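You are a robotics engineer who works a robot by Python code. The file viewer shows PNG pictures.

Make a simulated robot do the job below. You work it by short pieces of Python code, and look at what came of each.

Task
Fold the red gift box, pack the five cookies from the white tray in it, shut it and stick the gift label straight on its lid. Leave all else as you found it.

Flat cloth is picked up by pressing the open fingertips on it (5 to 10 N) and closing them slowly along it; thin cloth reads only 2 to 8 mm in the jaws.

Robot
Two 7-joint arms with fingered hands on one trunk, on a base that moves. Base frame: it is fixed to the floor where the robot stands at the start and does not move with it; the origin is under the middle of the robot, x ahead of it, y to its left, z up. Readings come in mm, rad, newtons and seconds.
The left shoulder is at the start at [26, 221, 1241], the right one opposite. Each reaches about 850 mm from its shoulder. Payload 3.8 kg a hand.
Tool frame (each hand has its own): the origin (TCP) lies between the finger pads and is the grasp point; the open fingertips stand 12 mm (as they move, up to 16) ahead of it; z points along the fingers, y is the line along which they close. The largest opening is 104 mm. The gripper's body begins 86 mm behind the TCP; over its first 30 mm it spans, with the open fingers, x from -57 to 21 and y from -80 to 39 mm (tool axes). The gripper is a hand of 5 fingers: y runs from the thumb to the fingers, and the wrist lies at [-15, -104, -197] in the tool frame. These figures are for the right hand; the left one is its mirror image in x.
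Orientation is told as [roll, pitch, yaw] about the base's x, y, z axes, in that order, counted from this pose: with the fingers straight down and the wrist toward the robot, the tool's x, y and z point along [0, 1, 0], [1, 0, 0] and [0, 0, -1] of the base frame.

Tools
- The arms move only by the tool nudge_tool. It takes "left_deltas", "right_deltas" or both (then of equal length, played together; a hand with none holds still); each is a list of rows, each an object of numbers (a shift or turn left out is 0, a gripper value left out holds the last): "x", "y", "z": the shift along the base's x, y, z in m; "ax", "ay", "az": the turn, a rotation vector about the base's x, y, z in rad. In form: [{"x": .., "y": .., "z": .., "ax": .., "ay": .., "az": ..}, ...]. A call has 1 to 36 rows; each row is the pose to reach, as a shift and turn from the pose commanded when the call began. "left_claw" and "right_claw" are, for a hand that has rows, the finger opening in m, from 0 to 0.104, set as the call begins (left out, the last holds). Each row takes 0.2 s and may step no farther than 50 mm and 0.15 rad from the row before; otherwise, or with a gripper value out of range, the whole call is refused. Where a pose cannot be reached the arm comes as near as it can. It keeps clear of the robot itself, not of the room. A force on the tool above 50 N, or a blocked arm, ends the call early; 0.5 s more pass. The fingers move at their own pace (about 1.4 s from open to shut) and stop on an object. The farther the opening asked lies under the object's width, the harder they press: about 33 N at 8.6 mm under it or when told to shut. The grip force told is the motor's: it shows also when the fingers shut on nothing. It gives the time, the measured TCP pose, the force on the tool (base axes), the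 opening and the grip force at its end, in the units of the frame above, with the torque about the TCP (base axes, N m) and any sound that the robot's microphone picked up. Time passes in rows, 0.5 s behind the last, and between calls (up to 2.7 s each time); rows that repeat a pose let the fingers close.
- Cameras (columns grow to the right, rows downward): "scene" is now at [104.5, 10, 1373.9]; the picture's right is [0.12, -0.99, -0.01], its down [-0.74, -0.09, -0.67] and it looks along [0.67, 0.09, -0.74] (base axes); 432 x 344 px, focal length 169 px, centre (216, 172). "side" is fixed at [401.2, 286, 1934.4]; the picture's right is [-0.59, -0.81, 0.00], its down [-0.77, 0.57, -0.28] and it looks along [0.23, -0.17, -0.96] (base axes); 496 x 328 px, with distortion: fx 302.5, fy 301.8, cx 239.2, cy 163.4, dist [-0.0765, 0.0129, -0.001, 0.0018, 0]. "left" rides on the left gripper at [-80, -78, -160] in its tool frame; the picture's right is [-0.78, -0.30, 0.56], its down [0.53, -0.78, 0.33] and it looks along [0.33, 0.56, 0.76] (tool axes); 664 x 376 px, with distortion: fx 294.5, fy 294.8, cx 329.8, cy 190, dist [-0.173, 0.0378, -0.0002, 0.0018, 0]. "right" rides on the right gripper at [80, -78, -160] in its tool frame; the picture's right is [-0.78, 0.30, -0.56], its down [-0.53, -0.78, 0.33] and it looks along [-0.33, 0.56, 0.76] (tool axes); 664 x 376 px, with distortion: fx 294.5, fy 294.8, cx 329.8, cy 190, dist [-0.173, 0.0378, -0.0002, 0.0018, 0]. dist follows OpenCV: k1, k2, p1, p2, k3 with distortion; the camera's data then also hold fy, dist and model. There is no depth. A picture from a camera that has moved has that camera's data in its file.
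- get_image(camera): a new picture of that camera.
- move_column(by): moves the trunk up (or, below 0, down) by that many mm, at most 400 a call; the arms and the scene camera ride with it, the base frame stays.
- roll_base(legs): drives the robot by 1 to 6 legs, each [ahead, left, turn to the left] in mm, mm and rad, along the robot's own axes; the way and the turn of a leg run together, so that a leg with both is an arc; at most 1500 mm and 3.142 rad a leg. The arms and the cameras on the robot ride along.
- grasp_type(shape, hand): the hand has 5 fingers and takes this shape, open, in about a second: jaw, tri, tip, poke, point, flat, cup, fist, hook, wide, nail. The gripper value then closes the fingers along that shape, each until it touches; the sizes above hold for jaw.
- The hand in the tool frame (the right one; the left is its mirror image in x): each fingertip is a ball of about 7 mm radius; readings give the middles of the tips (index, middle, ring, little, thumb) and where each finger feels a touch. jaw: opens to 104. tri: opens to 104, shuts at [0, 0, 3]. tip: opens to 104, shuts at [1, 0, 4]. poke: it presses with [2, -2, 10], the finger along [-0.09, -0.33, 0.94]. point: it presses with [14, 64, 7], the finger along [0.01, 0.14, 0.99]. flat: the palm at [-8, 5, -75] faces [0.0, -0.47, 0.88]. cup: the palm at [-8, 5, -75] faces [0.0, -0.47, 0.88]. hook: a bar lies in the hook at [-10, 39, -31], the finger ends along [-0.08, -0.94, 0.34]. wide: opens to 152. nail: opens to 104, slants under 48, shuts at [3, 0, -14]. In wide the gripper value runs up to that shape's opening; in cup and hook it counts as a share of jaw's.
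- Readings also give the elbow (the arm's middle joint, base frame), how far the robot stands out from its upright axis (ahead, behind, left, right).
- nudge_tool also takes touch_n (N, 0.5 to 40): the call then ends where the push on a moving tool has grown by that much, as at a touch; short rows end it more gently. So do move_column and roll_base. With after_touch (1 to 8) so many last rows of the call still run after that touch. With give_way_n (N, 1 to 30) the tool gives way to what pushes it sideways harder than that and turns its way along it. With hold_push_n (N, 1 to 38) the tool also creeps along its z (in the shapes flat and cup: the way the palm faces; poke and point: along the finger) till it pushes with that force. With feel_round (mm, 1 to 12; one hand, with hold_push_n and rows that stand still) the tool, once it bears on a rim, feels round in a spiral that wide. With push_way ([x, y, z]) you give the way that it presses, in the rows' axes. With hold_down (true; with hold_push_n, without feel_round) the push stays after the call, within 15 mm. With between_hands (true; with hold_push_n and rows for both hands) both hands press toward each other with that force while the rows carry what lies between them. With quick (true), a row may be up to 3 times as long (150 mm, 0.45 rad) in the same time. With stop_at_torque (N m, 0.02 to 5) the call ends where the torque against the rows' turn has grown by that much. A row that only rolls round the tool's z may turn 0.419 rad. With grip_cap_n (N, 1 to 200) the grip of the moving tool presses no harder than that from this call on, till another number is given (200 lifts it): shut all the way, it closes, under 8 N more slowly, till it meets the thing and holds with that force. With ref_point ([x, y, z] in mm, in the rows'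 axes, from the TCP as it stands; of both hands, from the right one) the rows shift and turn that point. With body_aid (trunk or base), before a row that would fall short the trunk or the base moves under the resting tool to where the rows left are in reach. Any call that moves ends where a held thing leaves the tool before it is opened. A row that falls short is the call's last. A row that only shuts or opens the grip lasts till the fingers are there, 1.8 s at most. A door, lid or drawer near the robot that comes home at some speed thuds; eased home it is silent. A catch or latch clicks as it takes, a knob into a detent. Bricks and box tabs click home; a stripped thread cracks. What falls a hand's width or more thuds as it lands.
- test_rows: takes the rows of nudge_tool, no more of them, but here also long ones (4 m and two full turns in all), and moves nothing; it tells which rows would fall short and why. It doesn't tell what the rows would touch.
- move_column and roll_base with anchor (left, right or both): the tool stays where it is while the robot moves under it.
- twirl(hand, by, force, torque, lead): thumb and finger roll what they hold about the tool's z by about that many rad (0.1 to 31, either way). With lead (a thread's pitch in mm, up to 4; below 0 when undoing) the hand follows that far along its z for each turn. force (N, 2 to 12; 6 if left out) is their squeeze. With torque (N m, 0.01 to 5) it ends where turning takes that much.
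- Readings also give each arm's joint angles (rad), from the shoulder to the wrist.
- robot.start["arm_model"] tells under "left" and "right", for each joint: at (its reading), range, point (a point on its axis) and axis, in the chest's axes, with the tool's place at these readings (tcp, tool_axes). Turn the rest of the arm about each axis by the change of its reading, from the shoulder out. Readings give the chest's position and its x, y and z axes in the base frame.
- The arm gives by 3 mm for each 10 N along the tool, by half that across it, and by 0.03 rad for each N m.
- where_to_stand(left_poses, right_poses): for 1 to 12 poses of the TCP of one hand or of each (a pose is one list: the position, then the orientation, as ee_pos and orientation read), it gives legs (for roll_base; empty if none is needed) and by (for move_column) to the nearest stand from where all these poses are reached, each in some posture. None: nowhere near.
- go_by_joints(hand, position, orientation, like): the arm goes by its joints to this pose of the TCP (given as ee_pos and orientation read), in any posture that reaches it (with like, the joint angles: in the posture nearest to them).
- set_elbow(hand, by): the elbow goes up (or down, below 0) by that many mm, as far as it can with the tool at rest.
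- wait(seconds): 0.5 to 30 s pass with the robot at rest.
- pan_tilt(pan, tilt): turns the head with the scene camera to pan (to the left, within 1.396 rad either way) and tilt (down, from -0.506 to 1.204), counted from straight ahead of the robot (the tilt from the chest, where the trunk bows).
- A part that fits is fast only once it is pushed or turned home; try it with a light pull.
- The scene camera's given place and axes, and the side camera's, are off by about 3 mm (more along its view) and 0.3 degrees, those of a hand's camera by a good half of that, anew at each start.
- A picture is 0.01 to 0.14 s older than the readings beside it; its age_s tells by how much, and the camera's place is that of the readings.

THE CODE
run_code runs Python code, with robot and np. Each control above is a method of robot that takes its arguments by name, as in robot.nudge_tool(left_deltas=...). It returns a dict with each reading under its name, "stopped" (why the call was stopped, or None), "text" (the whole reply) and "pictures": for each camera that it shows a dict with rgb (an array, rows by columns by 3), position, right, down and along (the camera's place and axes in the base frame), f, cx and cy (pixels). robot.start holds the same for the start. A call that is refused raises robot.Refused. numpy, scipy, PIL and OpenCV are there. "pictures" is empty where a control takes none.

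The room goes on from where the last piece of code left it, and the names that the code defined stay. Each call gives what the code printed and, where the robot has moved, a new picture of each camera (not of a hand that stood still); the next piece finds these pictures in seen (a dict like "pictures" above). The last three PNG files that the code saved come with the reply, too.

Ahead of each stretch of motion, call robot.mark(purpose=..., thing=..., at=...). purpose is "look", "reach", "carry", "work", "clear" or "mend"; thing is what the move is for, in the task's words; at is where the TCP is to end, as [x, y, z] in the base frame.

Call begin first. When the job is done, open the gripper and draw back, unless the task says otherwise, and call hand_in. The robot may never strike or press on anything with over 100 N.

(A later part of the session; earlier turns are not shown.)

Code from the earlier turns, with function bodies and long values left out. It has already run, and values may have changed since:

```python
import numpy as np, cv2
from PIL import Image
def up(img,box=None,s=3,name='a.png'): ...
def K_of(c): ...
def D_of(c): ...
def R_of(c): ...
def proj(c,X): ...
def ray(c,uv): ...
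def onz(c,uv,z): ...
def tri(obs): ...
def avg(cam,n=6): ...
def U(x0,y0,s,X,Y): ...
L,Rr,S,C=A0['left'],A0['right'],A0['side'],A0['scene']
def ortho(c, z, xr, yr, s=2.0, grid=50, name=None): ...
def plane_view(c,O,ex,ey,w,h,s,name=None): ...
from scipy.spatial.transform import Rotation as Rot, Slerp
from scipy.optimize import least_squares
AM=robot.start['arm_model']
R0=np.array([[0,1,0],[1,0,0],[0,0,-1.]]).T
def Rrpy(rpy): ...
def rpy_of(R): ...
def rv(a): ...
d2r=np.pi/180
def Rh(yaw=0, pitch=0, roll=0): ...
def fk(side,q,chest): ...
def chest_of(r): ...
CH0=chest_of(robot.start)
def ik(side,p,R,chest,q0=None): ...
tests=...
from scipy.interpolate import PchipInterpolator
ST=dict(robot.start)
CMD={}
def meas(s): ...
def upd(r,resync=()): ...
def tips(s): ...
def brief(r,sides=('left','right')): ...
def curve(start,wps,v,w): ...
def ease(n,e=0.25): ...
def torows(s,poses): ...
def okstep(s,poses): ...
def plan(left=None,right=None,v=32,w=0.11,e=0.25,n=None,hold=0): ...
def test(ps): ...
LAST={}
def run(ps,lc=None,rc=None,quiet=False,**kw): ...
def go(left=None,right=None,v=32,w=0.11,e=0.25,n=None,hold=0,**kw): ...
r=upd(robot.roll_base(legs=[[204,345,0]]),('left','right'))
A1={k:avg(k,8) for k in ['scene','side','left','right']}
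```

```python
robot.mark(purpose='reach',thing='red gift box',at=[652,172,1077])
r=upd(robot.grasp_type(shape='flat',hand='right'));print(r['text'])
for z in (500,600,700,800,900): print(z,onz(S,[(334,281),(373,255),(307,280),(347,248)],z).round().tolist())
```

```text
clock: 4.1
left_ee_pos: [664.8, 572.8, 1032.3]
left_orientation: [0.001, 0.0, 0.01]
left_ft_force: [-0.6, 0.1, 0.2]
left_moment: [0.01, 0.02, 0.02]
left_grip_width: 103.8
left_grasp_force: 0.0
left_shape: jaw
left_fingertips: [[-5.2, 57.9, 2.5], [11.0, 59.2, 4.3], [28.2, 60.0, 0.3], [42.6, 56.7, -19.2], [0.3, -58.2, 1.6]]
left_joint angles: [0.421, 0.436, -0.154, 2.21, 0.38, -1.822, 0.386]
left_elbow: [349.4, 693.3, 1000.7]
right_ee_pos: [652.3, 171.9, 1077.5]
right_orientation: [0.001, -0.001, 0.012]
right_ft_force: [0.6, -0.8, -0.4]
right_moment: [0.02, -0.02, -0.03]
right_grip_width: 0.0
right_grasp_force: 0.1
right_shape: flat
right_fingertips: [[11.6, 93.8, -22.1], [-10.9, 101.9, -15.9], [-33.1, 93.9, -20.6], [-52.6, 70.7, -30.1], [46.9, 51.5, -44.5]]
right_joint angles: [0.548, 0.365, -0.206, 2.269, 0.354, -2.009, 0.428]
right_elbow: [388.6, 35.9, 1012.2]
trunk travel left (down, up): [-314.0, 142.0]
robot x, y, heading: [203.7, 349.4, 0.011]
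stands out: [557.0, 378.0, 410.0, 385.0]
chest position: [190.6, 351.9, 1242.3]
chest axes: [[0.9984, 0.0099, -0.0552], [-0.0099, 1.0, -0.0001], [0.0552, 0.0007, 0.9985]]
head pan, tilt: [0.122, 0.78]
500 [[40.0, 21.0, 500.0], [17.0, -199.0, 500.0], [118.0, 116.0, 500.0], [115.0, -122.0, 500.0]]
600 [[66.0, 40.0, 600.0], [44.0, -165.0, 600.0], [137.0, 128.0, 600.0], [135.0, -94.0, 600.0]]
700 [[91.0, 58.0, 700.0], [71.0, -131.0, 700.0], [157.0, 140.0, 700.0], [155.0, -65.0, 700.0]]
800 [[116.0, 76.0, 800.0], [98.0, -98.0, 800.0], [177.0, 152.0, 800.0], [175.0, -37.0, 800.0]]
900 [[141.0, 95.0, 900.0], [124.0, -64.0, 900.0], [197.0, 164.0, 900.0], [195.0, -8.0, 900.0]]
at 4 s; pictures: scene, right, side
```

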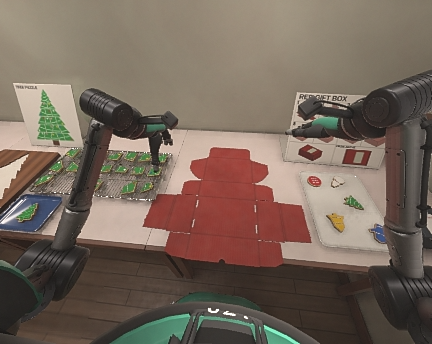

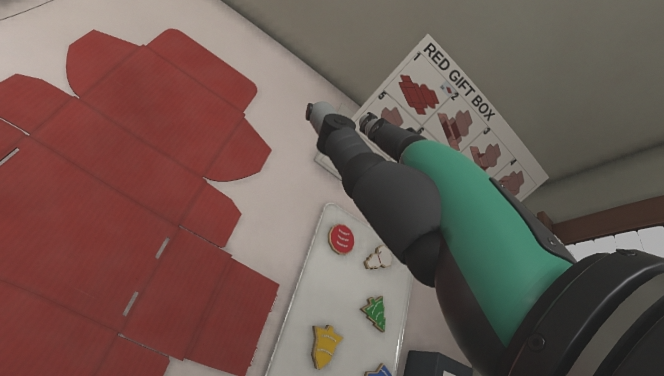

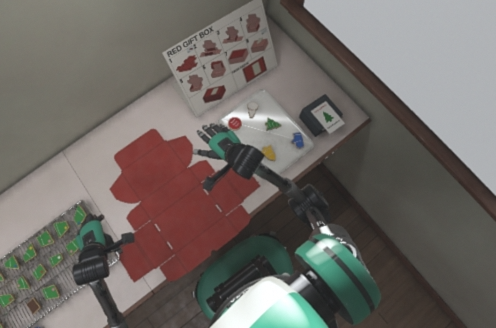

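```python
ZB=801.0
BOX=dict(c=np.array([612.,371,ZB]),yaw=0.028,tilt=0.)
ANG=dict(back=0,lid=0,tuck=0,dustR=0,dustL=0,front=0,earBR=0,earBL=0,earFR=0,earFL=0,outR=0,outL=0,inR=0,inL=0)
HA,HB,HW=77.5,118.,85.
def Rz(a): return rv([0,0,a])
def b2w(p,B=None):
    B=B or BOX;return B['c']+np.array(p,float)@Rz(B['yaw']).T
def w2b(p,B=None):
    B=B or BOX;return (np.array(p,float)-B['c'])@Rz(B['yaw'])
def panels(ang=None,B=None):
    a=dict(ANG);a.update(ang or {});out={}
    def child(fr,o,d,ang):
        # fr=(O,e1,e2,n); hinge at O+o1*e1+o2*e2, child runs along d (in e1,e2); returns frame e1=outward,e2=hinge
        O,e1,e2,n=fr;Oc=O+o[0]*e1+o[1]*e2;dd=d[0]*e1+d[1]*e2;h=np.cross(n,dd);t=ang*d2r
        return (Oc,dd*np.cos(t)+n*np.sin(t),h,n*np.cos(t)-dd*np.sin(t))
    def put(k,fr,poly): out[k]=b2w([fr[0]+p[0]*fr[1]+p[1]*fr[2] for p in poly],B)
    rect=lambda l,w:[(0,-w),(l,-w),(l,w),(0,w)]
    F=(np.zeros(3),)+tuple(np.eye(3));put('base',F,[(-HA,-HB),(HA,-HB),(HA,HB),(-HA,HB)])
    ear=[(0,2),(72,3),(72,65),(48,78),(0,83)];dust=[(0,2),(12,4),(27,11),(43,25),(60,45),(74,68),(74,120),(0,146)]
    for k,sg,nm in(('back',1,('earBL','earBR')),('front',-1,('earFR','earFL'))):
        W=child(F,(sg*HA,0),(sg,0),a[k]);put(k,W,rect(HW,116.5))
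        for s2,e in zip((1,-1),nm): put(e,child(W,(0,s2*116),(0,s2),a[e]),[(t,-s2*h) for t,h in ear])
        if k=='back':
            Ld=child(W,(HW,0),(1,0),a['lid']);put('lid',Ld,rect(153,109))
            put('tuck',child(Ld,(153,0),(1,0),a['tuck']),[(0,-103.5),(60,-103.5),(73,-98),(78.5,-85),(78.5,85),(73,98),(60,103.5),(0,103.5)])
            for s2,e in((1,'dustL'),(-1,'dustR')): put(e,child(Ld,(0,s2*108.5),(0,s2),a[e]),[(t,-s2*h) for t,h in dust])
    for s2,k in((1,'L'),(-1,'R')):
        W=child(F,(0,s2*HB),(0,s2),a['out'+k]);put('out'+k,W,rect(HW,78))
        Bd=child(W,(HW,0),(1,0),a['in'+k]/2);put('br'+k,Bd,rect(6,74.5))
        put('in'+k,child(Bd,(6,0),(1,0),a['in'+k]/2),[(0,-74.5),(83,-72),(83,72),(0,74.5)])
    return out
def draw(c,polys,s=2,box=None,name=None,caps=None,gain=1.2,col=(0,255,255)):
    im=cv2.convertScaleAbs(c['rgb'],alpha=gain);x0=y0=0
    if box: im=im[box[1]:box[3],box[0]:box[2]];x0,y0=box[:2]
    im=np.ascontiguousarray(cv2.resize(im,None,fx=s,fy=s,interpolation=cv2.INTER_CUBIC))
    def px(X):
        uv=proj(c,X);Xc=(np.atleast_2d(X)-c['position'])@R_of(c).T
        ok=(Xc[:,2]>5)&(np.hypot(Xc[:,0],Xc[:,1])<2.0*Xc[:,2])
        return (uv-[x0,y0]+.5)*s-.5,ok
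    for k,p in polys.items():
        for a,b in zip(p,np.roll(p,-1,0)):
            uv,ok=px(np.linspace(a,b,12))
            for i in range(11):
                if ok[i] and ok[i+1]: cv2.line(im,tuple((uv[i]*16).astype(int)),tuple((uv[i+1]*16).astype(int)),col,1,cv2.LINE_AA,4)
    for X,rad in(caps or []):
        uv,ok=px(X)
        if ok[0]: cv2.circle(im,tuple(uv[0].astype(int)),int(rad*c['f']*s/np.linalg.norm(X-c['position'])),(255,255,0),1)
    if name: Image.fromarray(im).save(name)
    return im
def hand_spheres(side,shape,tp):
    # rough sphere model in the tool frame (right hand; mirrored for the left)
    tp=np.array(tp,float).copy()
    if side=='left': tp[:,0]*=-1
    S_=[]
    def cap(a,b,r1,r2,n=5):
        for t in np.linspace(0,1,n): S_.append((np.array(a)*(1-t)+np.array(b)*t,r1*(1-t)+r2*t))
    mcp=np.array([[11,16,-68],[-10,20,-66],[-29,16,-68],[-47,8,-72.]])
    for i in range(4):
        v=tp[i]-mcp[i];l=np.linalg.norm(v);Lf=[90,93,90,78][i];h=np.sqrt(max(0,(Lf/2)**2-(l/2)**2))*0.9
        nn=np.array([0,v[2],-v[1]]);nn/=np.linalg.norm(nn);pip=mcp[i]+v/2+nn*h
        cap(mcp[i],pip,12,10,4);cap(pip,tp[i],10,7.5,5)
        cap(mcp[i],[mcp[i][0]*0.6-6,-40,-112],15,20,5)
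    cmc=np.array([8,-32,-92.]);v=tp[4]-cmc
    mid=cmc+v*0.55+(np.array([8,0,6.]) if shape=='flat' else np.array([0,-8,0.]))
    cap(cmc,mid,20,12,4);cap(mid,tp[4],12,7.5,5)
    cap([-15,-52,-128],[-15,-104,-197],32,42,4)
    S_.append((np.array([80,-82,-166.]),26));cap([20,-66,-145],[80,-82,-166],10,10,4)
    Pp=np.array([s[0] for s in S_]);
    if side=='left': Pp[:,0]*=-1
    return Pp,np.array([s[1] for s in S_])
def hs_world(side,pose=None,shape=None,tp=None):
    p,R=pose or meas(side);Pp,rr=hand_spheres(side,shape or ST[side+'_shape'],ST[side+'_fingertips'] if tp is None else tp)
    return p+Pp@R.T,rr
cr=avg('right',3);cs=avg('scene',3)
X,rr=hs_world('right');XL,rl=hs_world('left')
draw(cr,panels(),2,name='a.png',caps=list(zip(X,rr)))
draw(A1['left'],panels(),2,name='b.png',caps=list(zip(XL,rl)))
draw(cs,panels(),4,box=(70,70,400,280),name='c.png',caps=list(zip(X,rr))+list(zip(XL,rl)))
r=robot.get_image(camera='side');print(r.keys())
```

```text
dict_keys(['stopped', 'text', 'taken', 'pictures'])
at 4 s; pictures: a.png, b.png, c.png
```

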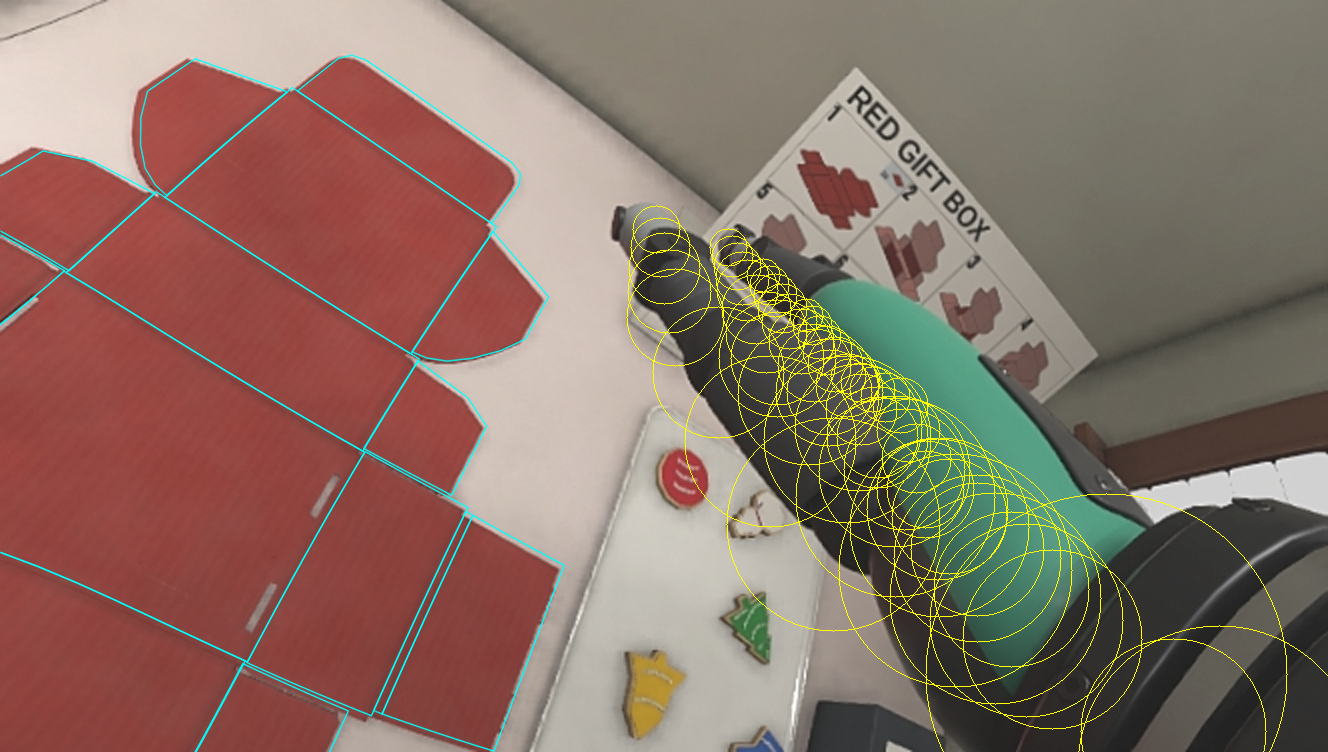

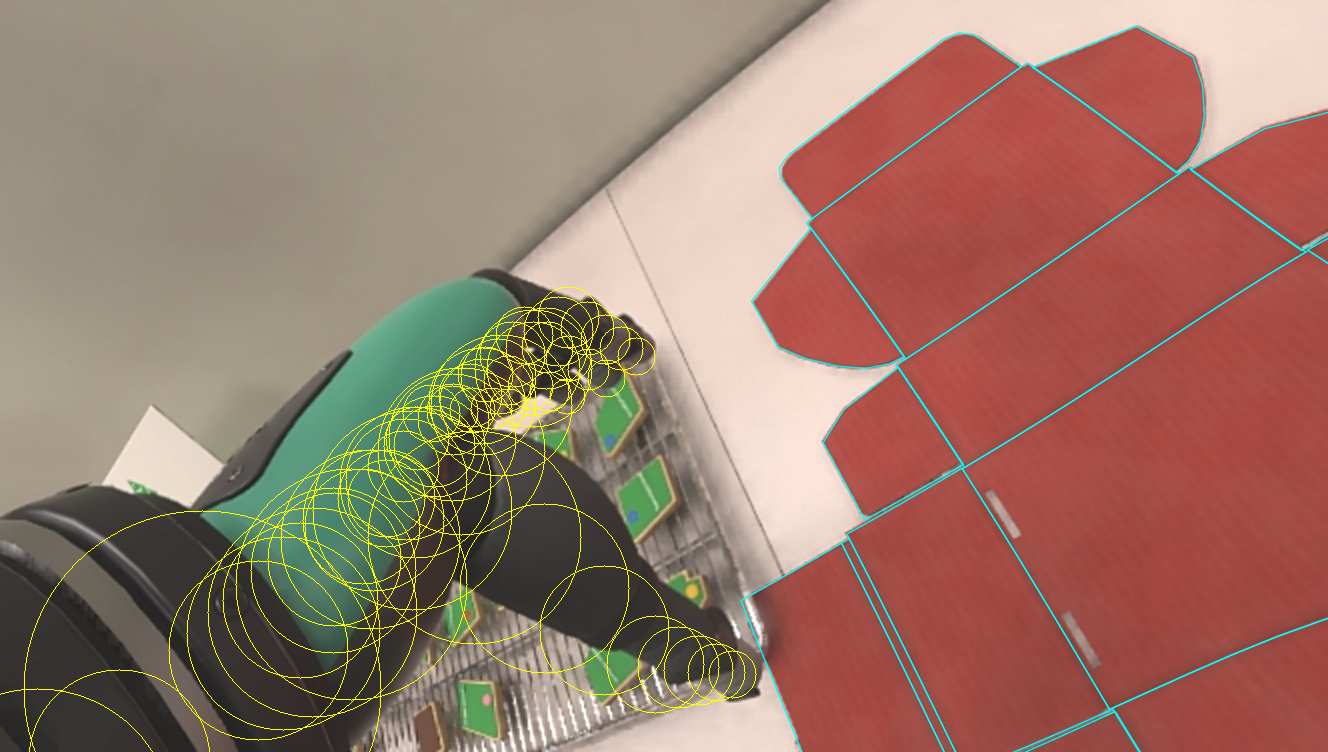

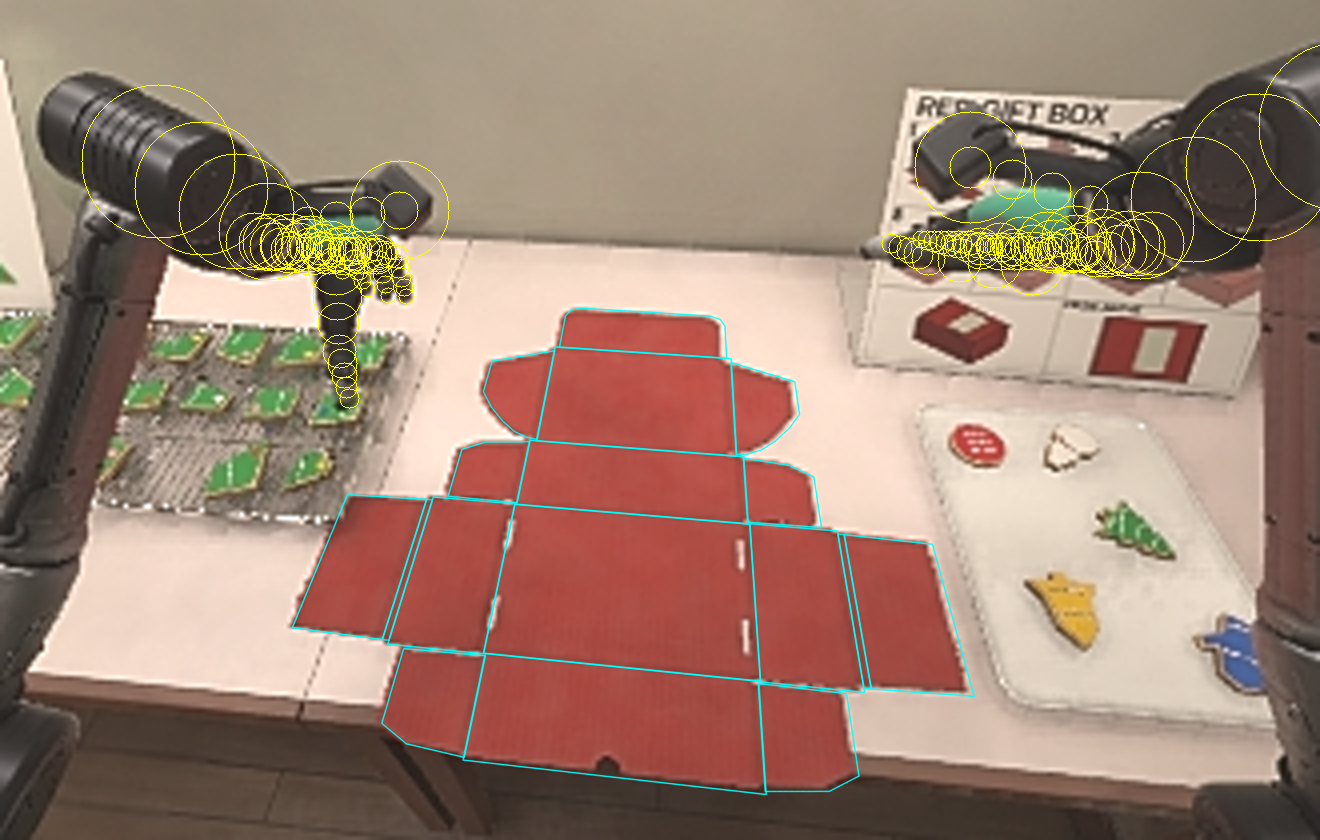

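```python
import inspect
def hand_spheres(side,shape,tp):
    tp=np.array(tp,float).copy()
    if side=='left': tp[:,0]*=-1
    S_=[]
    def cap(a,b,r1,r2,n=5):
        for t in np.linspace(0,1,n): S_.append((np.array(a)*(1-t)+np.array(b)*t,r1*(1-t)+r2*t))
    mcp=np.array([[11,22,-72],[-10,26,-70],[-29,22,-72],[-47,14,-76.]])
    for i in range(4):
        v=tp[i]-mcp[i];l=np.linalg.norm(v);Lf=[92,95,92,78][i];h=np.sqrt(max(0,(Lf/2)**2-(l/2)**2))*0.9
        nn=np.array([0,v[2],-v[1]]);nn/=np.linalg.norm(nn);pip=mcp[i]+v/2+nn*h
        cap(mcp[i],pip,13,10,4);cap(pip,tp[i],10,7.5,6)
        cap(mcp[i]+[0,-3,-3],[mcp[i][0]*0.6-6,-32,-114],17,22,5)
    cmc=np.array([6,-28,-92.]);v=tp[4]-cmc
    mid=cmc+v*0.55+(np.array([6,0,4.]) if shape=='flat' else np.array([0,-6,0.]))
    cap(cmc,mid,20,12,4);cap(mid,tp[4],12,7.5,6)
    cap([-15,-56,-133],[-15,-104,-197],33,42,4)
    S_.append((np.array([84,-84,-169.]),26));cap([20,-66,-145],[80,-82,-166],10,10,4)
    Pp=np.array([s[0] for s in S_])
    if side=='left': Pp[:,0]*=-1
    return Pp,np.array([s[1] for s in S_])
def unit(a): a=np.array(a,float);return a/np.linalg.norm(a)
def Rdm(d,m):
    d=unit(d);m=np.array(m,float);m=unit(m-d*(m@d))
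    y=0.882*d+0.471*m;z=0.471*d-0.882*m;y=unit(y);z=unit(z-y*(z@y))
    return np.c_[np.cross(y,z),y,z]
def at(pt,R,tool): return (np.array(pt,float)-R@np.array(tool,float),R)
def pdist(X,poly):
    # distance of points to a convex planar polygon
    n=unit(np.cross(poly[1]-poly[0],poly[2]-poly[0]));h=(X-poly[0])@n;Q=X-np.outer(h,n)
    ins=np.ones(len(X),bool);dm=np.full(len(X),1e9)
    for a,b in zip(poly,np.roll(poly,-1,0)):
        ins&=np.cross(b-a,Q-a)@n>=0
        t=np.clip((X-a)@(b-a)/((b-a)@(b-a)),0,1);dm=np.minimum(dm,np.linalg.norm(X-a-np.outer(t,b-a),axis=1))
    return np.where(ins,abs(h),dm)
def clear(side,pose,polys,shape=None,tp=None,thr=12):
    X,rr=hs_world(side,pose,shape,tp);o={}
    for k,p in polys.items():
        d=pdist(X,p)-rr
        if d.min()<thr: o[k]=(round(float(d.min()),1),int(d.argmin()))
    return o
FLAT=np.array([[12,97,-20],[-11,106,-14],[-33,97,-19],[-53,73,-29],[52,50,-44.]])
MT=FLAT[1]
B2=dict(c=np.array([526.,371,ZB]),yaw=0.028)
def backpose(th,r,vv,yaw,inc,roll,B):
    t=th*d2r;pt=[HA+r*np.cos(t)+9*np.sin(t),vv,r*np.sin(t)-9*np.cos(t)]
    d=np.array([np.cos(yaw*d2r)*np.cos(inc*d2r),np.sin(yaw*d2r)*np.cos(inc*d2r),-np.sin(inc*d2r)])
    m=[-np.sin(roll*d2r),0,np.cos(roll*d2r)]
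    R=Rdm(Rz(B['yaw'])@d,Rz(B['yaw'])@m)
    return at(b2w(pt,B),R,MT)
ch=(chest_of(ST)[0],chest_of(ST)[1]-[85,0,0])
q=np.array(ST['right_joint angles'])
for th,r_,vv,yaw,inc,roll in[(10,125,-80,70,17,0),(30,125,-80,78,12,20),(50,125,-80,86,10,45),(70,125,-80,94,12,70),(90,120,-80,100,15,90),(110,115,-80,100,15,105),(125,115,-80,100,15,118)]:
    ps=backpose(th,r_,vv,yaw,inc,roll,B2);q,e,mg=ik('right',*ps,ch,q)
    X,rr=hs_world('right',ps,'flat',FLAT)
    print(th,ps[0],'err %.1f mg %.2f'%(e,mg),q,'low',(X[:,2]-rr).min().round(),clear('right',ps,panels(dict(back=th),B2),'flat',FLAT))
```

```text
10 [687.91 204.02 779.69] err 0.0 mg 0.74 [ 0.71  0.34 -0.45  0.85  1.37 -1.14 -1.41] low 806.0 {'back': (7.0, 8), 'lid': (-8.4, 22), 'dustR': (-8.3, 37)}
30 [711.85 197.98 812.91] err 0.0 mg 0.81 [ 0.69  0.41 -0.47  0.94  1.54 -1.11 -1.82] low 840.0 {'back': (9.2, 8), 'lid': (-7.2, 22), 'dustR': (-6.8, 37)}
50 [725.85 199.68 855.49] err 0.0 mg 0.71 [ 0.61  0.42 -0.36  1.08  1.61 -1.12 -2.29] low 850.0 {'back': (11.2, 9), 'earBR': (-0.6, 67), 'lid': (-8.3, 21), 'dustR': (-8.9, 36)}
70 [720.14 208.74 902.15] err 0.0 mg 0.27 [ 0.52  0.41 -0.23  1.2   1.66 -1.21 -2.73] low 863.0 {'earBR': (1.0, 69), 'lid': (-3.9, 36), 'dustR': (-12.5, 55)}
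90 [692.77 220.13 930.14] err 6.7 mg 0.00 [ 0.42  0.31 -0.04  1.34  1.57 -1.38 -3.  ] low 868.0 {'back': (10.9, 9), 'lid': (1.2, 8), 'dustR': (-3.8, 25)}
110 [653.51 223.44 937.02] err 43.1 mg 0.00 [ 0.24  0.33 -0.01  1.61  1.57 -1.34 -3.  ] low 849.0 {'back': (5.6, 9), 'earBR': (9.9, 7), 'lid': (0.9, 8), 'dustR': (-0.4, 3)}
125 [622.87 225.86 939.11] err 79.9 mg 0.00 [ 0.13  0.38 -0.01  1.79  1.57 -1.28 -3.  ] low 834.0 {'back': (4.6, 9), 'earBR': (8.7, 7), 'lid': (0.8, 9), 'dustR': (1.0, 7)}
at 4 s; pictures: none, as the robot has not moved
```

```python
TT=FLAT[4]
def Rflat(yaw,inc,roll=0,B=None):
    # fingers head toward yaw (box frame), dip by inc; roll>0 turns the hand's back to the left of the heading
    B=B or BOX;y=yaw*d2r+B['yaw'];i=inc*d2r
    d=np.array([np.cos(y)*np.cos(i),np.sin(y)*np.cos(i),-np.sin(i)]);l=np.array([-np.sin(y),np.cos(y),0]);m=np.cross(d,l)
    return Rdm(d,m*np.cos(roll*d2r)+l*np.sin(roll*d2r))
def plate_angle(side,pose,B,key,keys,lo,hi,shape,tp,ang={}):
    X,rr=hs_world(side,pose,shape,tp)
    for th in np.arange(hi,lo,-1.):
        pl=panels({**ang,key:th},B)
        for k in keys:
            d=pdist(X,pl[k])-rr
            if d.min()<0.8: return th,k,int(d.argmin()),w2b(X[d.argmin()],B).round()
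ch=chest_of(ST);q=np.array(ST['right_joint angles']);rows=[]
def thumbpose(th,r,vv,yaw,inc,roll,B):
    t=th*d2r;pt=[HA+r*np.cos(t)+8.5*np.sin(t),vv,r*np.sin(t)-8.5*np.cos(t)]
    return at(b2w(pt,B),Rflat(yaw,inc,roll,B),TT)
for a in[(30,75,-120,72,12,0),(50,80,-100,74,12,0),(70,80,-95,80,12,0),(90,78,-95,88,12,0),(110,76,-95,92,15,0),(125,76,-95,94,15,0)]:
    ps=thumbpose(*a,BOX);q,e,mg=ik('right',*ps,ch,q);X,rr=hs_world('right',ps,'flat',FLAT);rows.append(ps)
    print(a[0],ps[0],'err %.1f mg %.2f'%(e,mg),q,'low',(X[:,2]-rr).min().round(),plate_angle('right',ps,BOX,'back',['back','lid','dustR','earBR'],0,150,'flat',FLAT),clear('right',ps,panels(dict(back=a[0])),'flat',FLAT,8))
JL=np.array([[-6,32,7],[11,32,8],[28,33,4],[42,33,-14],[0,-32,6.]])
Lp=[at(b2w([-67,45,7+h]),Rz(BOX['yaw'])@rv([0,-t*d2r,0])@Rh(-20),JL[4]) for h,t in((30,0),(0,0),(-8,20))]
test({'left':Lp,'right':rows[:3]});test({'right':rows})
for t in(110,120,125): print(t,clear('left',Lp[1],panels(dict(back=t)),'jaw',JL),clear('left',Lp[2],panels(dict(back=t)),'jaw',JL))
```

```text
30 [801.77 206.1  775.  ] err 1.4 mg 0.16 [ 1.02  0.19 -0.53  0.19  1.62 -1.16 -1.82] low 810.0 (np.float64(36.0), 'earBR', 63, array([ 149., -161.,   37.])) {'back': (1.7, 69), 'earBR': (-8.1, 63), 'dustR': (-2.5, 10)}
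50 [791.64 227.19 800.68] err 0.0 mg 0.62 [ 0.85  0.3  -0.57  0.65  1.58 -1.16 -1.56] low 836.0 (np.float64(53.0), 'dustR', 12, array([ 161., -178.,   89.])) {'back': (-1.6, 67), 'earBR': (-2.6, 65), 'lid': (0.4, 68), 'dustR': (-5.7, 11)}
70 [773.68 236.15 817.13] err 0.0 mg 0.74 [ 0.84  0.35 -0.63  0.77  1.62 -1.22 -1.54] low 852.0 (np.float64(69.0), 'back', 69, array([113., -95.,  72.])) {'back': (1.0, 69), 'earBR': (1.6, 66), 'lid': (1.4, 67), 'dustR': (1.6, 66)}
90 [752.38 242.25 822.86] err 0.0 mg 0.70 [ 0.86  0.37 -0.71  0.8   1.69 -1.3  -1.59] low 858.0 (np.float64(89.0), 'back', 69, array([ 86., -95.,  78.])) {'back': (1.0, 69), 'earBR': (5.5, 67), 'lid': (3.5, 69), 'dustR': (5.9, 67)}
110 [728.46 242.32 821.13] err 0.0 mg 0.71 [ 0.83  0.45 -0.8   0.95  1.7  -1.3  -1.55] low 851.0 (np.float64(109.0), 'back', 69, array([ 59., -95.,  74.])) {'back': (1.0, 69), 'earBR': (7.6, 67), 'lid': (4.9, 69)}
125 [711.05 243.72 813.94] err 0.0 mg 0.72 [ 0.8   0.48 -0.82  1.02  1.72 -1.29 -1.55] low 844.0 (np.float64(124.0), 'back', 69, array([ 41., -95.,  67.])) {'back': (1.0, 69), 'lid': (4.9, 69)}
rows 3
every row is in reach
left fingertips at the last pose, as now bent (base frame): [[623.0, 379.0, 831.0], [629.0, 395.0, 832.0], [633.0, 411.0, 838.0], [629.0, 426.0, 857.0], [520.0, 422.0, 795.0]]
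right fingertips at the last pose, as now bent (base frame): [[775.0, 321.0, 864.0], [798.0, 327.0, 861.0], [818.0, 315.0, 863.0], [835.0, 287.0, 866.0], [733.0, 280.0, 874.0]]
rows 6
every row is in reach
right fingertips at the last pose, as now bent (base frame): [[692.0, 329.0, 857.0], [713.0, 340.0, 853.0], [734.0, 333.0, 856.0], [758.0, 311.0, 859.0], [660.0, 280.0, 869.0]]
110 {'base': (-2.5, 24), 'front': (5.1, 69)} {'base': (-6.5, 69), 'front': (1.2, 68)}
120 {'base': (-2.5, 24), 'back': (9.9, 48), 'lid': (9.9, 48), 'front': (5.1, 69)} {'base': (-6.5, 69), 'front': (1.2, 68)}
125 {'base': (-2.5, 24), 'back': (2.5, 48), 'lid': (2.3, 55), 'tuck': (7.1, 73), 'front': (5.1, 69)} {'base': (-6.5, 69), 'front': (1.2, 68)}
at 4 s; pictures: scene, side
```

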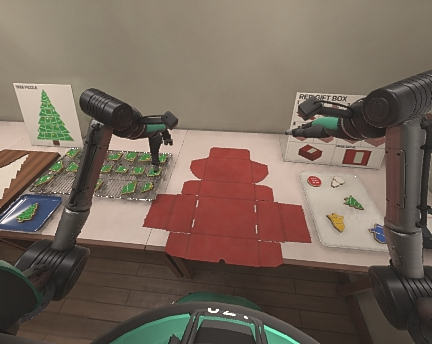

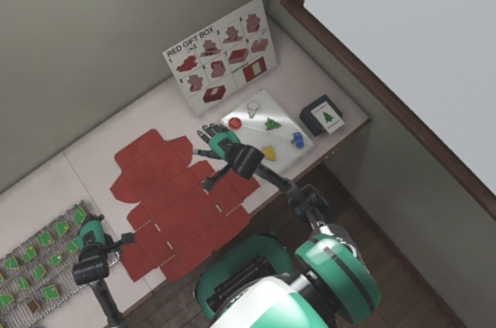

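```python
Rw=at(b2w([205,-215,50]),Rflat(62,16),MT)
print(ik('right',*Rw,ch,ST['right_joint angles']))
Lh=at(b2w([-67,45,7+22]),Rz(BOX['yaw'])@Rh(-20),JL[4])
ps=plan(left=[(Lh[0]+[5,15,60],Lh[1]),Lh],right=[Rw])
test(ps)
robot.mark(purpose='reach',thing='red gift box',at=Lh[0].round().tolist())
r=run(ps,lc=50)
print(ST['left_fingertips'],ST['right_fingertips']);print(tips('left'))
```

```text
(array([ 0.64,  0.55, -0.31,  0.94,  1.47, -1.22, -1.4 ]), np.float64(0.003979484843688037), np.float64(0.7840721415294001))
rows 12
every row is in reach
left fingertips at the last pose, as now bent (base frame): [[629.0, 379.0, 833.0], [635.0, 395.0, 832.0], [641.0, 411.0, 836.0], [643.0, 426.0, 855.0], [519.0, 422.0, 834.0]]
right fingertips at the last pose, as now bent (base frame): [[797.0, 159.0, 856.0], [821.0, 158.0, 852.0], [836.0, 140.0, 855.0], [844.0, 109.0, 859.0], [745.0, 135.0, 869.0]]
t 7.0 stopped: None
  left pos [574.2 402.5 835.8] rpy [-0.002, 0.002, -0.32] F [-0.7, 0.0, 1.0] M [0.0, 0.0, 0.02] w 49.4 g 0.1 cmd-meas [-0.07  1.51  0.2 ]
  right pos [768.2  78.  816.6] rpy [0.003, -0.212, 1.106] F [0.6, -0.3, -0.4] M [0.02, -0.02, -0.01] w 0.0 g 0.1 cmd-meas [ 0.11 -1.5  -1.51]
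   | left joints allow a turn about the tool's z of: [4.014, -1.047]
   | right joints allow a turn about the tool's z of: [3.491, -0.349]
[[-6.2, 31.5, 3.2], [10.4, 32.4, 4.2], [27.7, 31.5, 0.6], [42.8, 33.9, -12.3], [-0.5, -33.0, 3.1]] [[11.1, 93.9, -21.0], [-9.6, 106.2, -19.0], [-32.8, 96.3, -23.5], [-54.4, 73.4, -33.9], [40.1, 56.4, -47.3]]
[[602.14 386.7  832.55]
 [608.22 402.17 831.51]
 [612.81 418.88 835.08]
 [619.87 432.48 847.95]
 [542.71 412.4  832.77]]
at 7 s; pictures: scene, right, left, side
```

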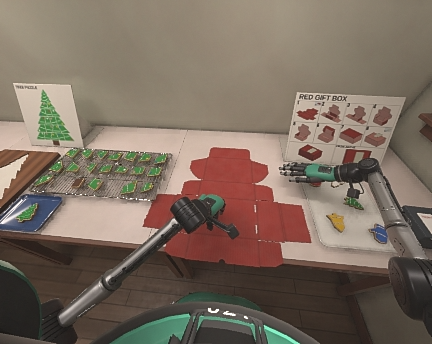

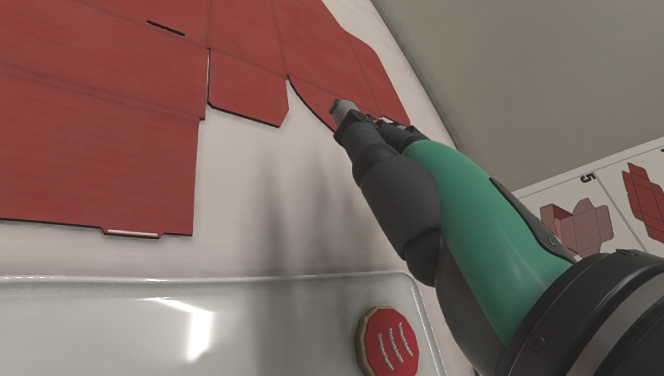

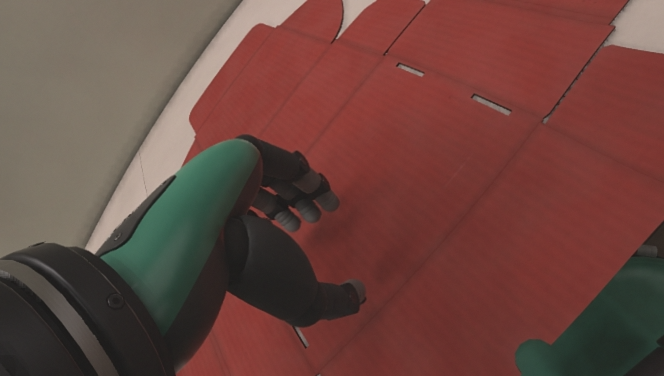

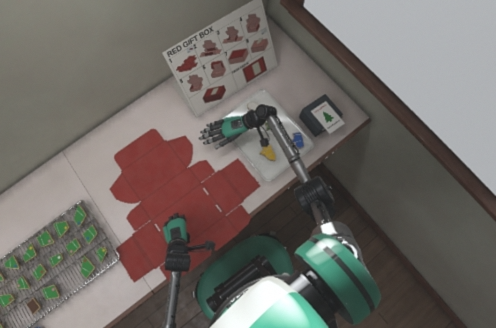

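```python
FLAT=np.array(ST['right_fingertips']);MT=FLAT[1];TT=FLAT[4];JL=np.array(ST['left_fingertips'])
A2={k:avg(k,6) for k in ['left','right']}
draw(A2['left'],panels(),2,name='a.png',gain=1.5)
draw(A2['right'],panels(),2,name='b.png',gain=1.5)
up(cv2.convertScaleAbs(A2['right']['rgb'],alpha=1.5),(90,30,330,260),5,'c.png')
```

```text
at 7 s; pictures: a.png, b.png, c.png
```

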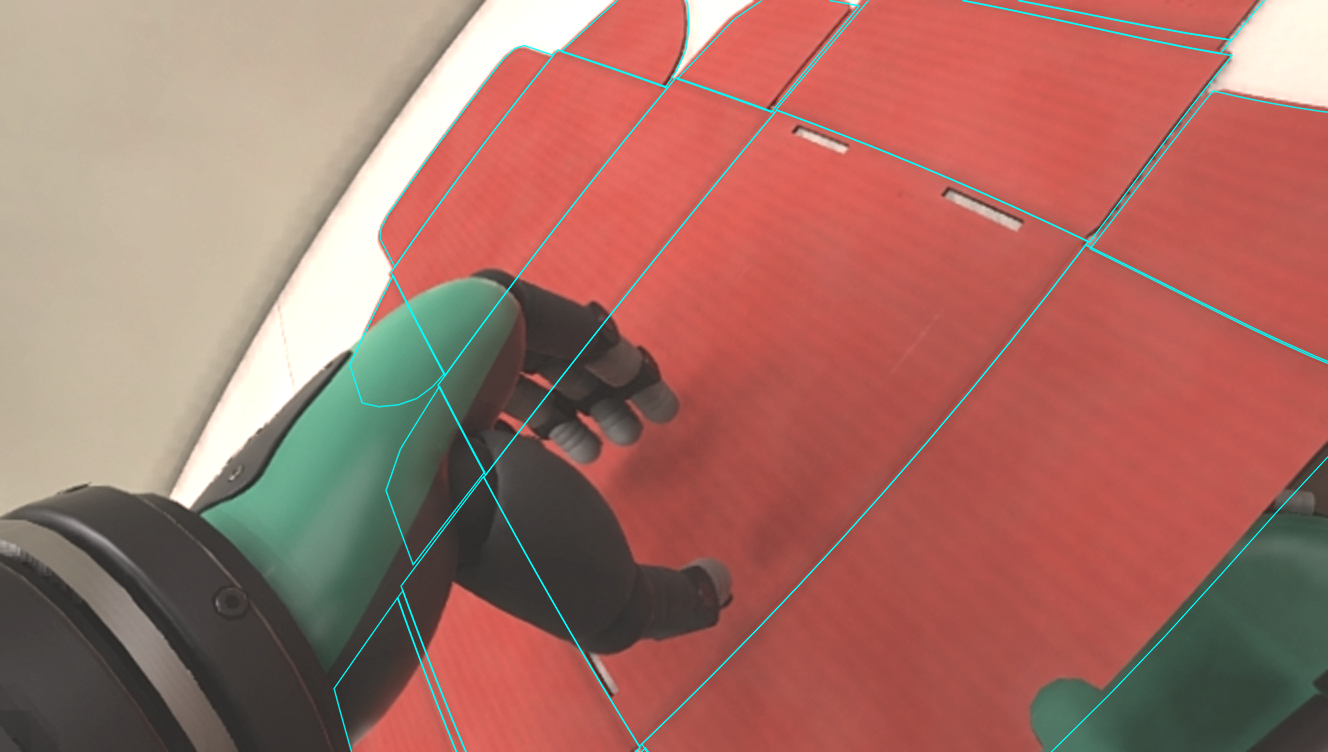

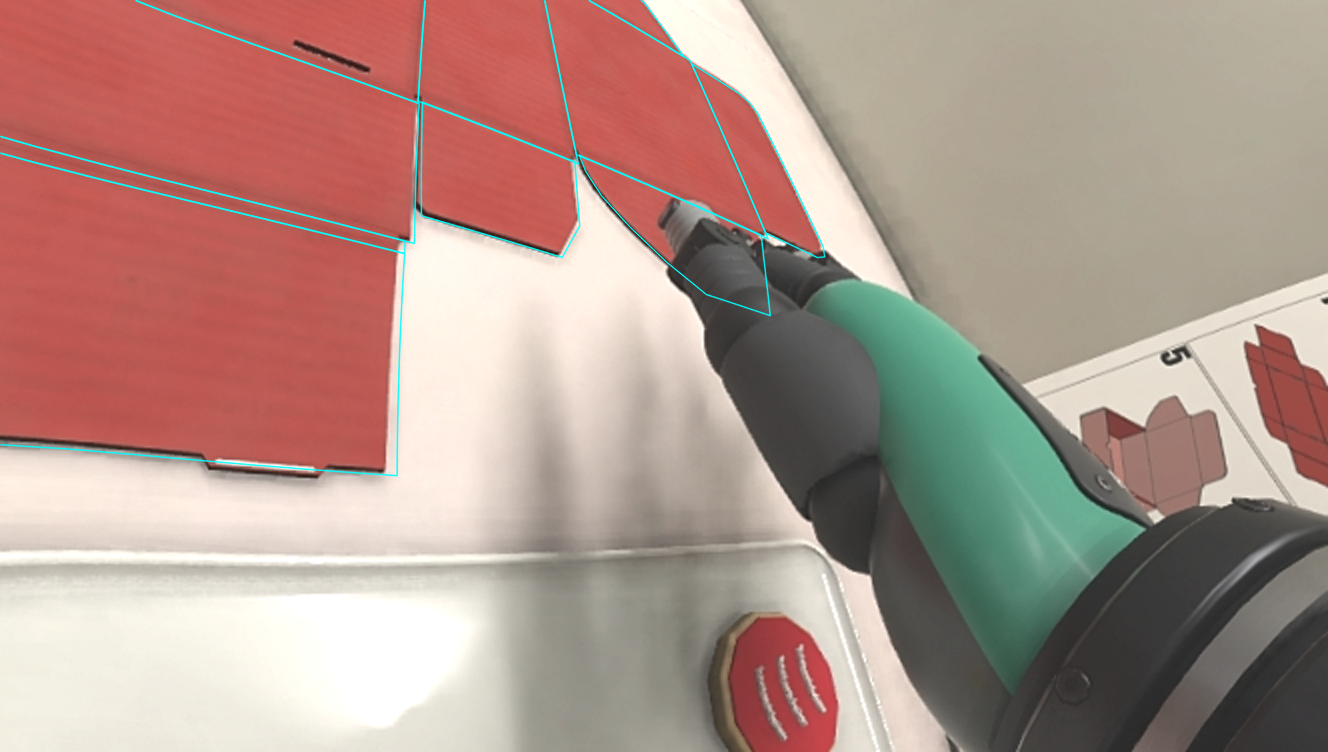

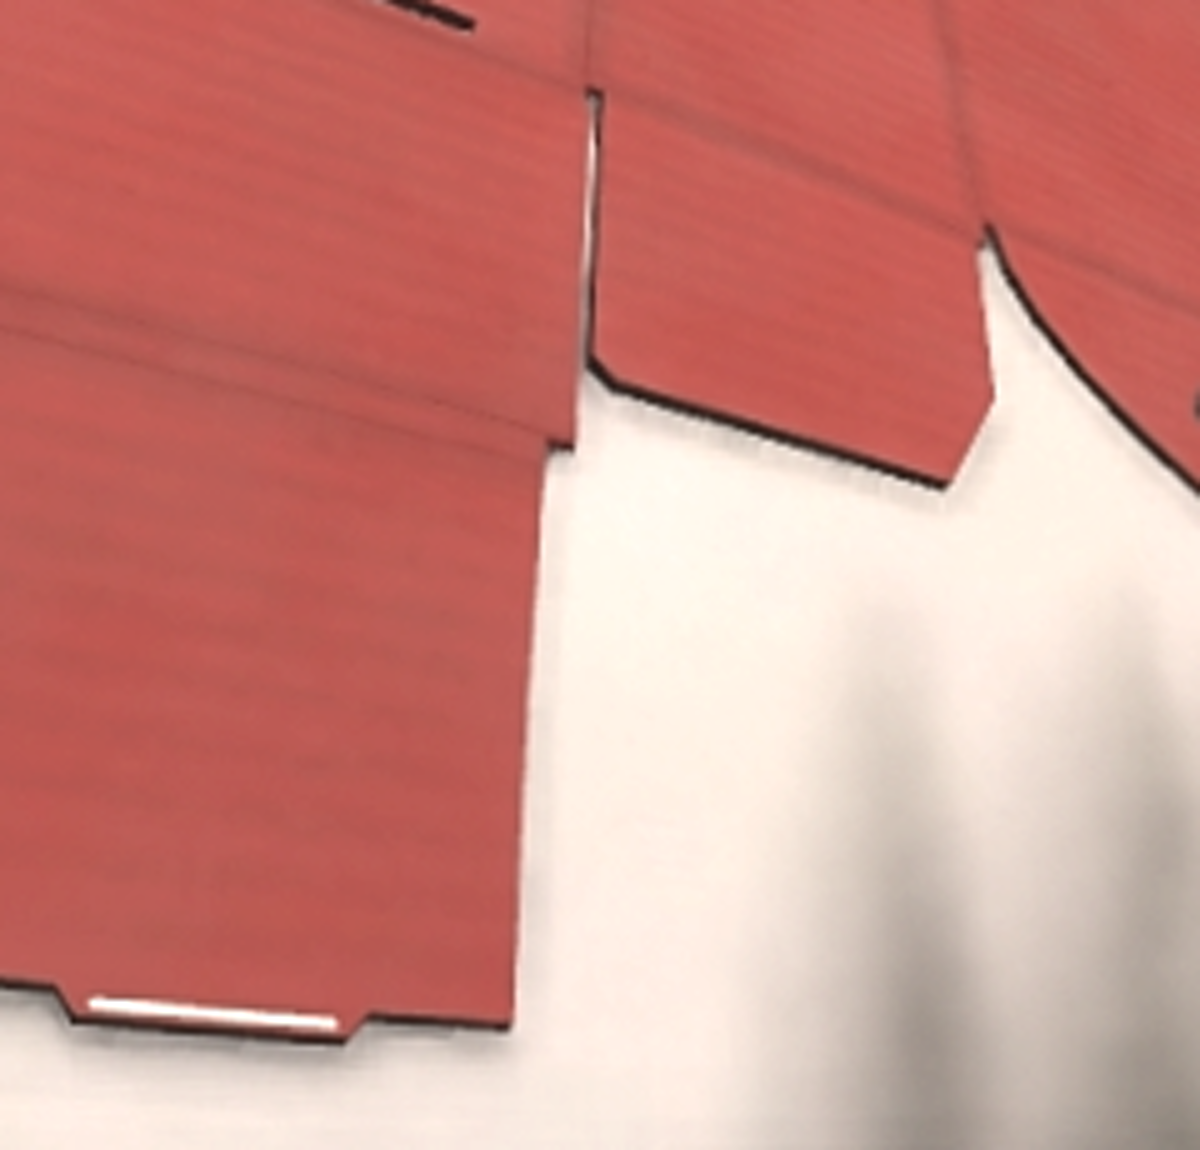

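```python
robot.mark(purpose='reach',thing='red gift box',at=[575,404,811])
p,R=CMD['left']
r=run({'left':[(p+[0.5,0,-d],R) for d in(8,15,19,21,23,24.5,26,27.5,29,30.5,32)]},touch_n=4)
print(tips('left'));print(r['text'])
```

```text
t 9.0 stopped: stopped in row 7 (left hand): the force on the tool changed by as much as was asked; the commanded pose now lies on the row's line, as far along as the tool got
  left pos [575.8 403.3 815.4] rpy [-0.004, 0.001, -0.322] F [-0.3, 0.1, 1.6] M [-0.01, -0.08, 0.01] w 50.0 g 0.1 cmd-meas [0. 0. 0.]
   | left_touch: [[-9.3, 35.1, 12.2], [8.3, 30.4, 12.0], -, -, -]
   | left joints allow a turn about the tool's z of: [4.014, -0.873]
   | stopped in row 7 (left hand): the force on the tool changed by as much as was asked; the commanded pose now lies on the row's line, as far along as the tool got
[[605.01 387.53 811.39]
 [609.82 402.9  811.13]
 [614.45 419.61 814.66]
 [621.53 433.21 827.49]
 [544.33 413.26 812.34]]
clock: 9.0
left_ee_pos: [575.8, 403.3, 815.4]
left_orientation: [-0.004, 0.001, -0.322]
left_ft_force: [-0.3, 0.1, 1.6]
left_moment: [-0.01, -0.08, 0.01]
left_grip_width: 50.0
left_grasp_force: 0.1
left_shape: jaw
left_fingertips: [[-5.7, 32.7, 4.0], [10.4, 32.4, 4.2], [27.7, 31.5, 0.6], [42.8, 33.9, -12.3], [-0.5, -33.0, 3.1]]
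left_touch: [[-9.3, 35.1, 12.2], [8.3, 30.4, 12.0], -, -, -]
left_joint angles: [0.023, 0.4, -0.661, 2.094, 0.019, -1.22, 0.468]
left_elbow: [242.3, 672.9, 963.8]
right_ee_pos: [768.1, 78.0, 817.0]
right_orientation: [0.002, -0.21, 1.104]
right_ft_force: [-0.3, 0.7, 0.5]
right_moment: [-0.01, 0.01, 0.0]
right_grip_width: 0.0
right_grasp_force: 0.0
right_shape: flat
right_fingertips: [[11.1, 93.9, -21.0], [-9.6, 106.2, -19.0], [-32.8, 96.3, -23.5], [-54.5, 73.2, -33.8], [40.1, 56.4, -47.3]]
right_joint angles: [0.606, 0.443, -0.091, 0.955, 1.267, -1.319, -1.408]
right_elbow: [396.8, 11.9, 1029.5]
left joints allow a turn about the tool's z of: [4.014, -0.873]
trunk travel left (down, up): [-314.0, 142.0]
robot x, y, heading: [203.7, 349.4, 0.011]
stands out: [649.0, 378.0, 385.0, 477.0]
chest position: [190.4, 351.7, 1242.3]
chest axes: [[0.9984, 0.0099, -0.0549], [-0.0099, 1.0, 0.0001], [0.0549, 0.0005, 0.9985]]
head pan, tilt: [0.122, 0.78]
stopped in row 7 (left hand): the force on the tool changed by as much as was asked; the commanded pose now lies on the row's line, as far along as the tool got
at 9 s; pictures: scene, left, side
```

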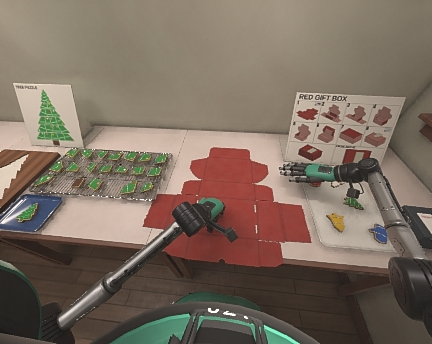

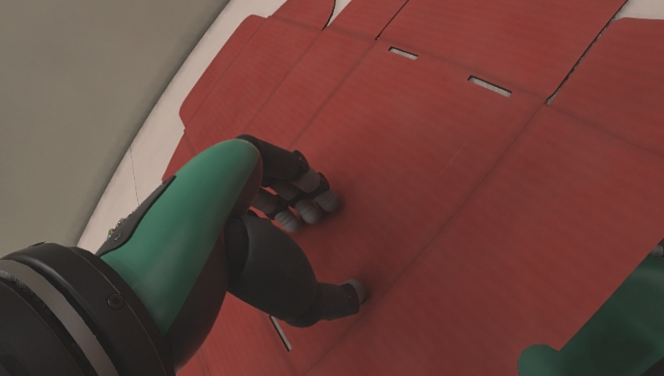

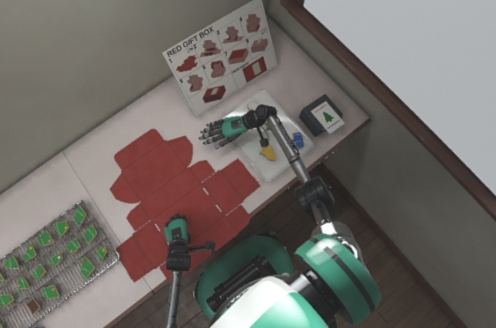

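```python
ZB=803.3;BOX['c'][2]=ZB
robot.mark(purpose='work',thing='red gift box',at=[491,403,813])
p,R=CMD['left']
r=run({'left':[(p+[0,0,-1],R)]*3},hold_push_n=7,hold_down=True)
r=upd(robot.roll_base(legs=[[-85,-3,0]]),('left','right'));brief(r);print(ST['robot x, y, heading']);print(tips('left'))
```

```text
t 9.9 stopped: None
  left pos [575.9 403.2 815.1] rpy [-0.004, -0.002, -0.32] F [0.7, 0.9, 7.0] M [0.01, 0.06, 0.02] w 50.7 g 0.0 cmd-meas [0. 0. 0.]
   | left_mean force: [0.25, 0.42, 6.53]
   | left_still pressing with: 7
   | left_touch: [[-9.8, 34.2, 11.7], [8.3, 30.8, 12.0], -, -, [-2.9, -37.8, 12.1]]
   | right_mean force: [0.09, -0.02, 0.33]
   | left joints allow a turn about the tool's z of: [4.014, -0.873]
t 11.7 stopped: None
  left pos [495.8 398.6 815.1] rpy [-0.006, 0.0, -0.322] F [-2.0, -0.6, 8.1] M [-0.02, 0.09, 0.06] w 50.8 g 0.1 cmd-meas [0. 0. 0.]
  right pos [689.1  72.4 817.2] rpy [0.0, -0.211, 1.101] F [0.3, 0.2, -0.3] M [0.0, 0.0, -0.02] w 0.0 g 0.1 cmd-meas [0. 0. 0.]
   | left_touch: [[-10.1, 34.3, 12.1], [8.8, 30.2, 11.1], -, -, [-4.2, -37.7, 11.7]]
[127.7, 346.7, 0.012]
[[524.06 382.5  810.64]
 [530.61 398.66 810.33]
 [534.45 414.9  814.33]
 [541.53 428.54 827.14]
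 [463.23 409.98 812.4 ]]
at 12 s; pictures: scene, right, left, side
```

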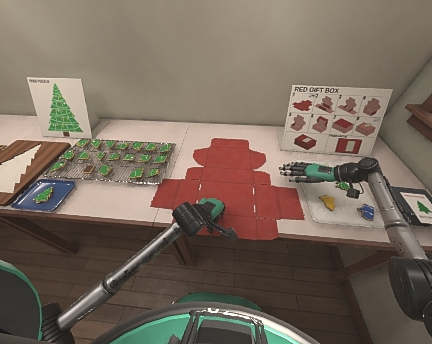

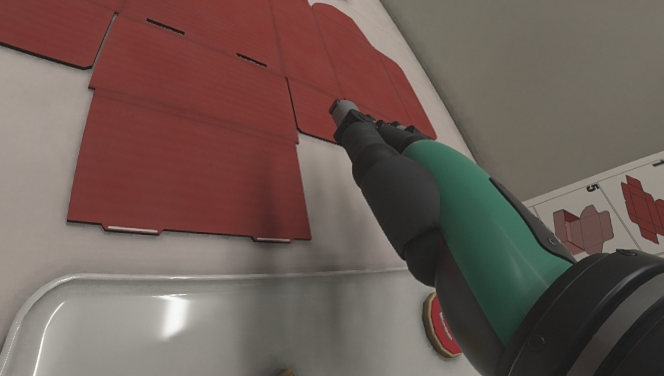

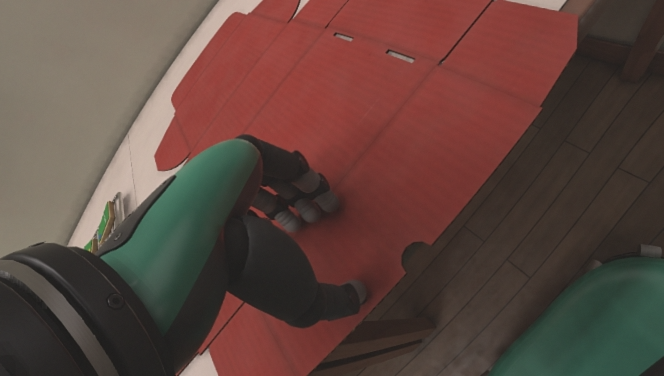

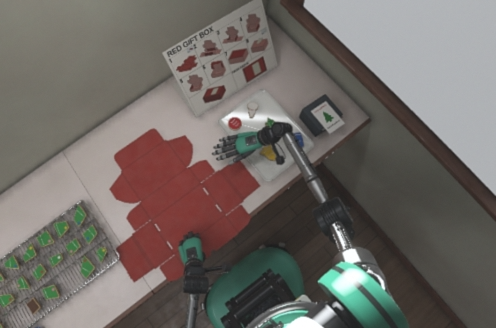

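```python
A3={k:avg(k,6) for k in ['left','right','side']}
im=ortho(A3['left'],ZB,(420,720),(140,520),3.5,name='a.png',grid=20)
draw(A3['side'],panels(),5,box=(90,100,290,300),name='b.png')
```

```text
at 12 s; pictures: a.png, b.png
```

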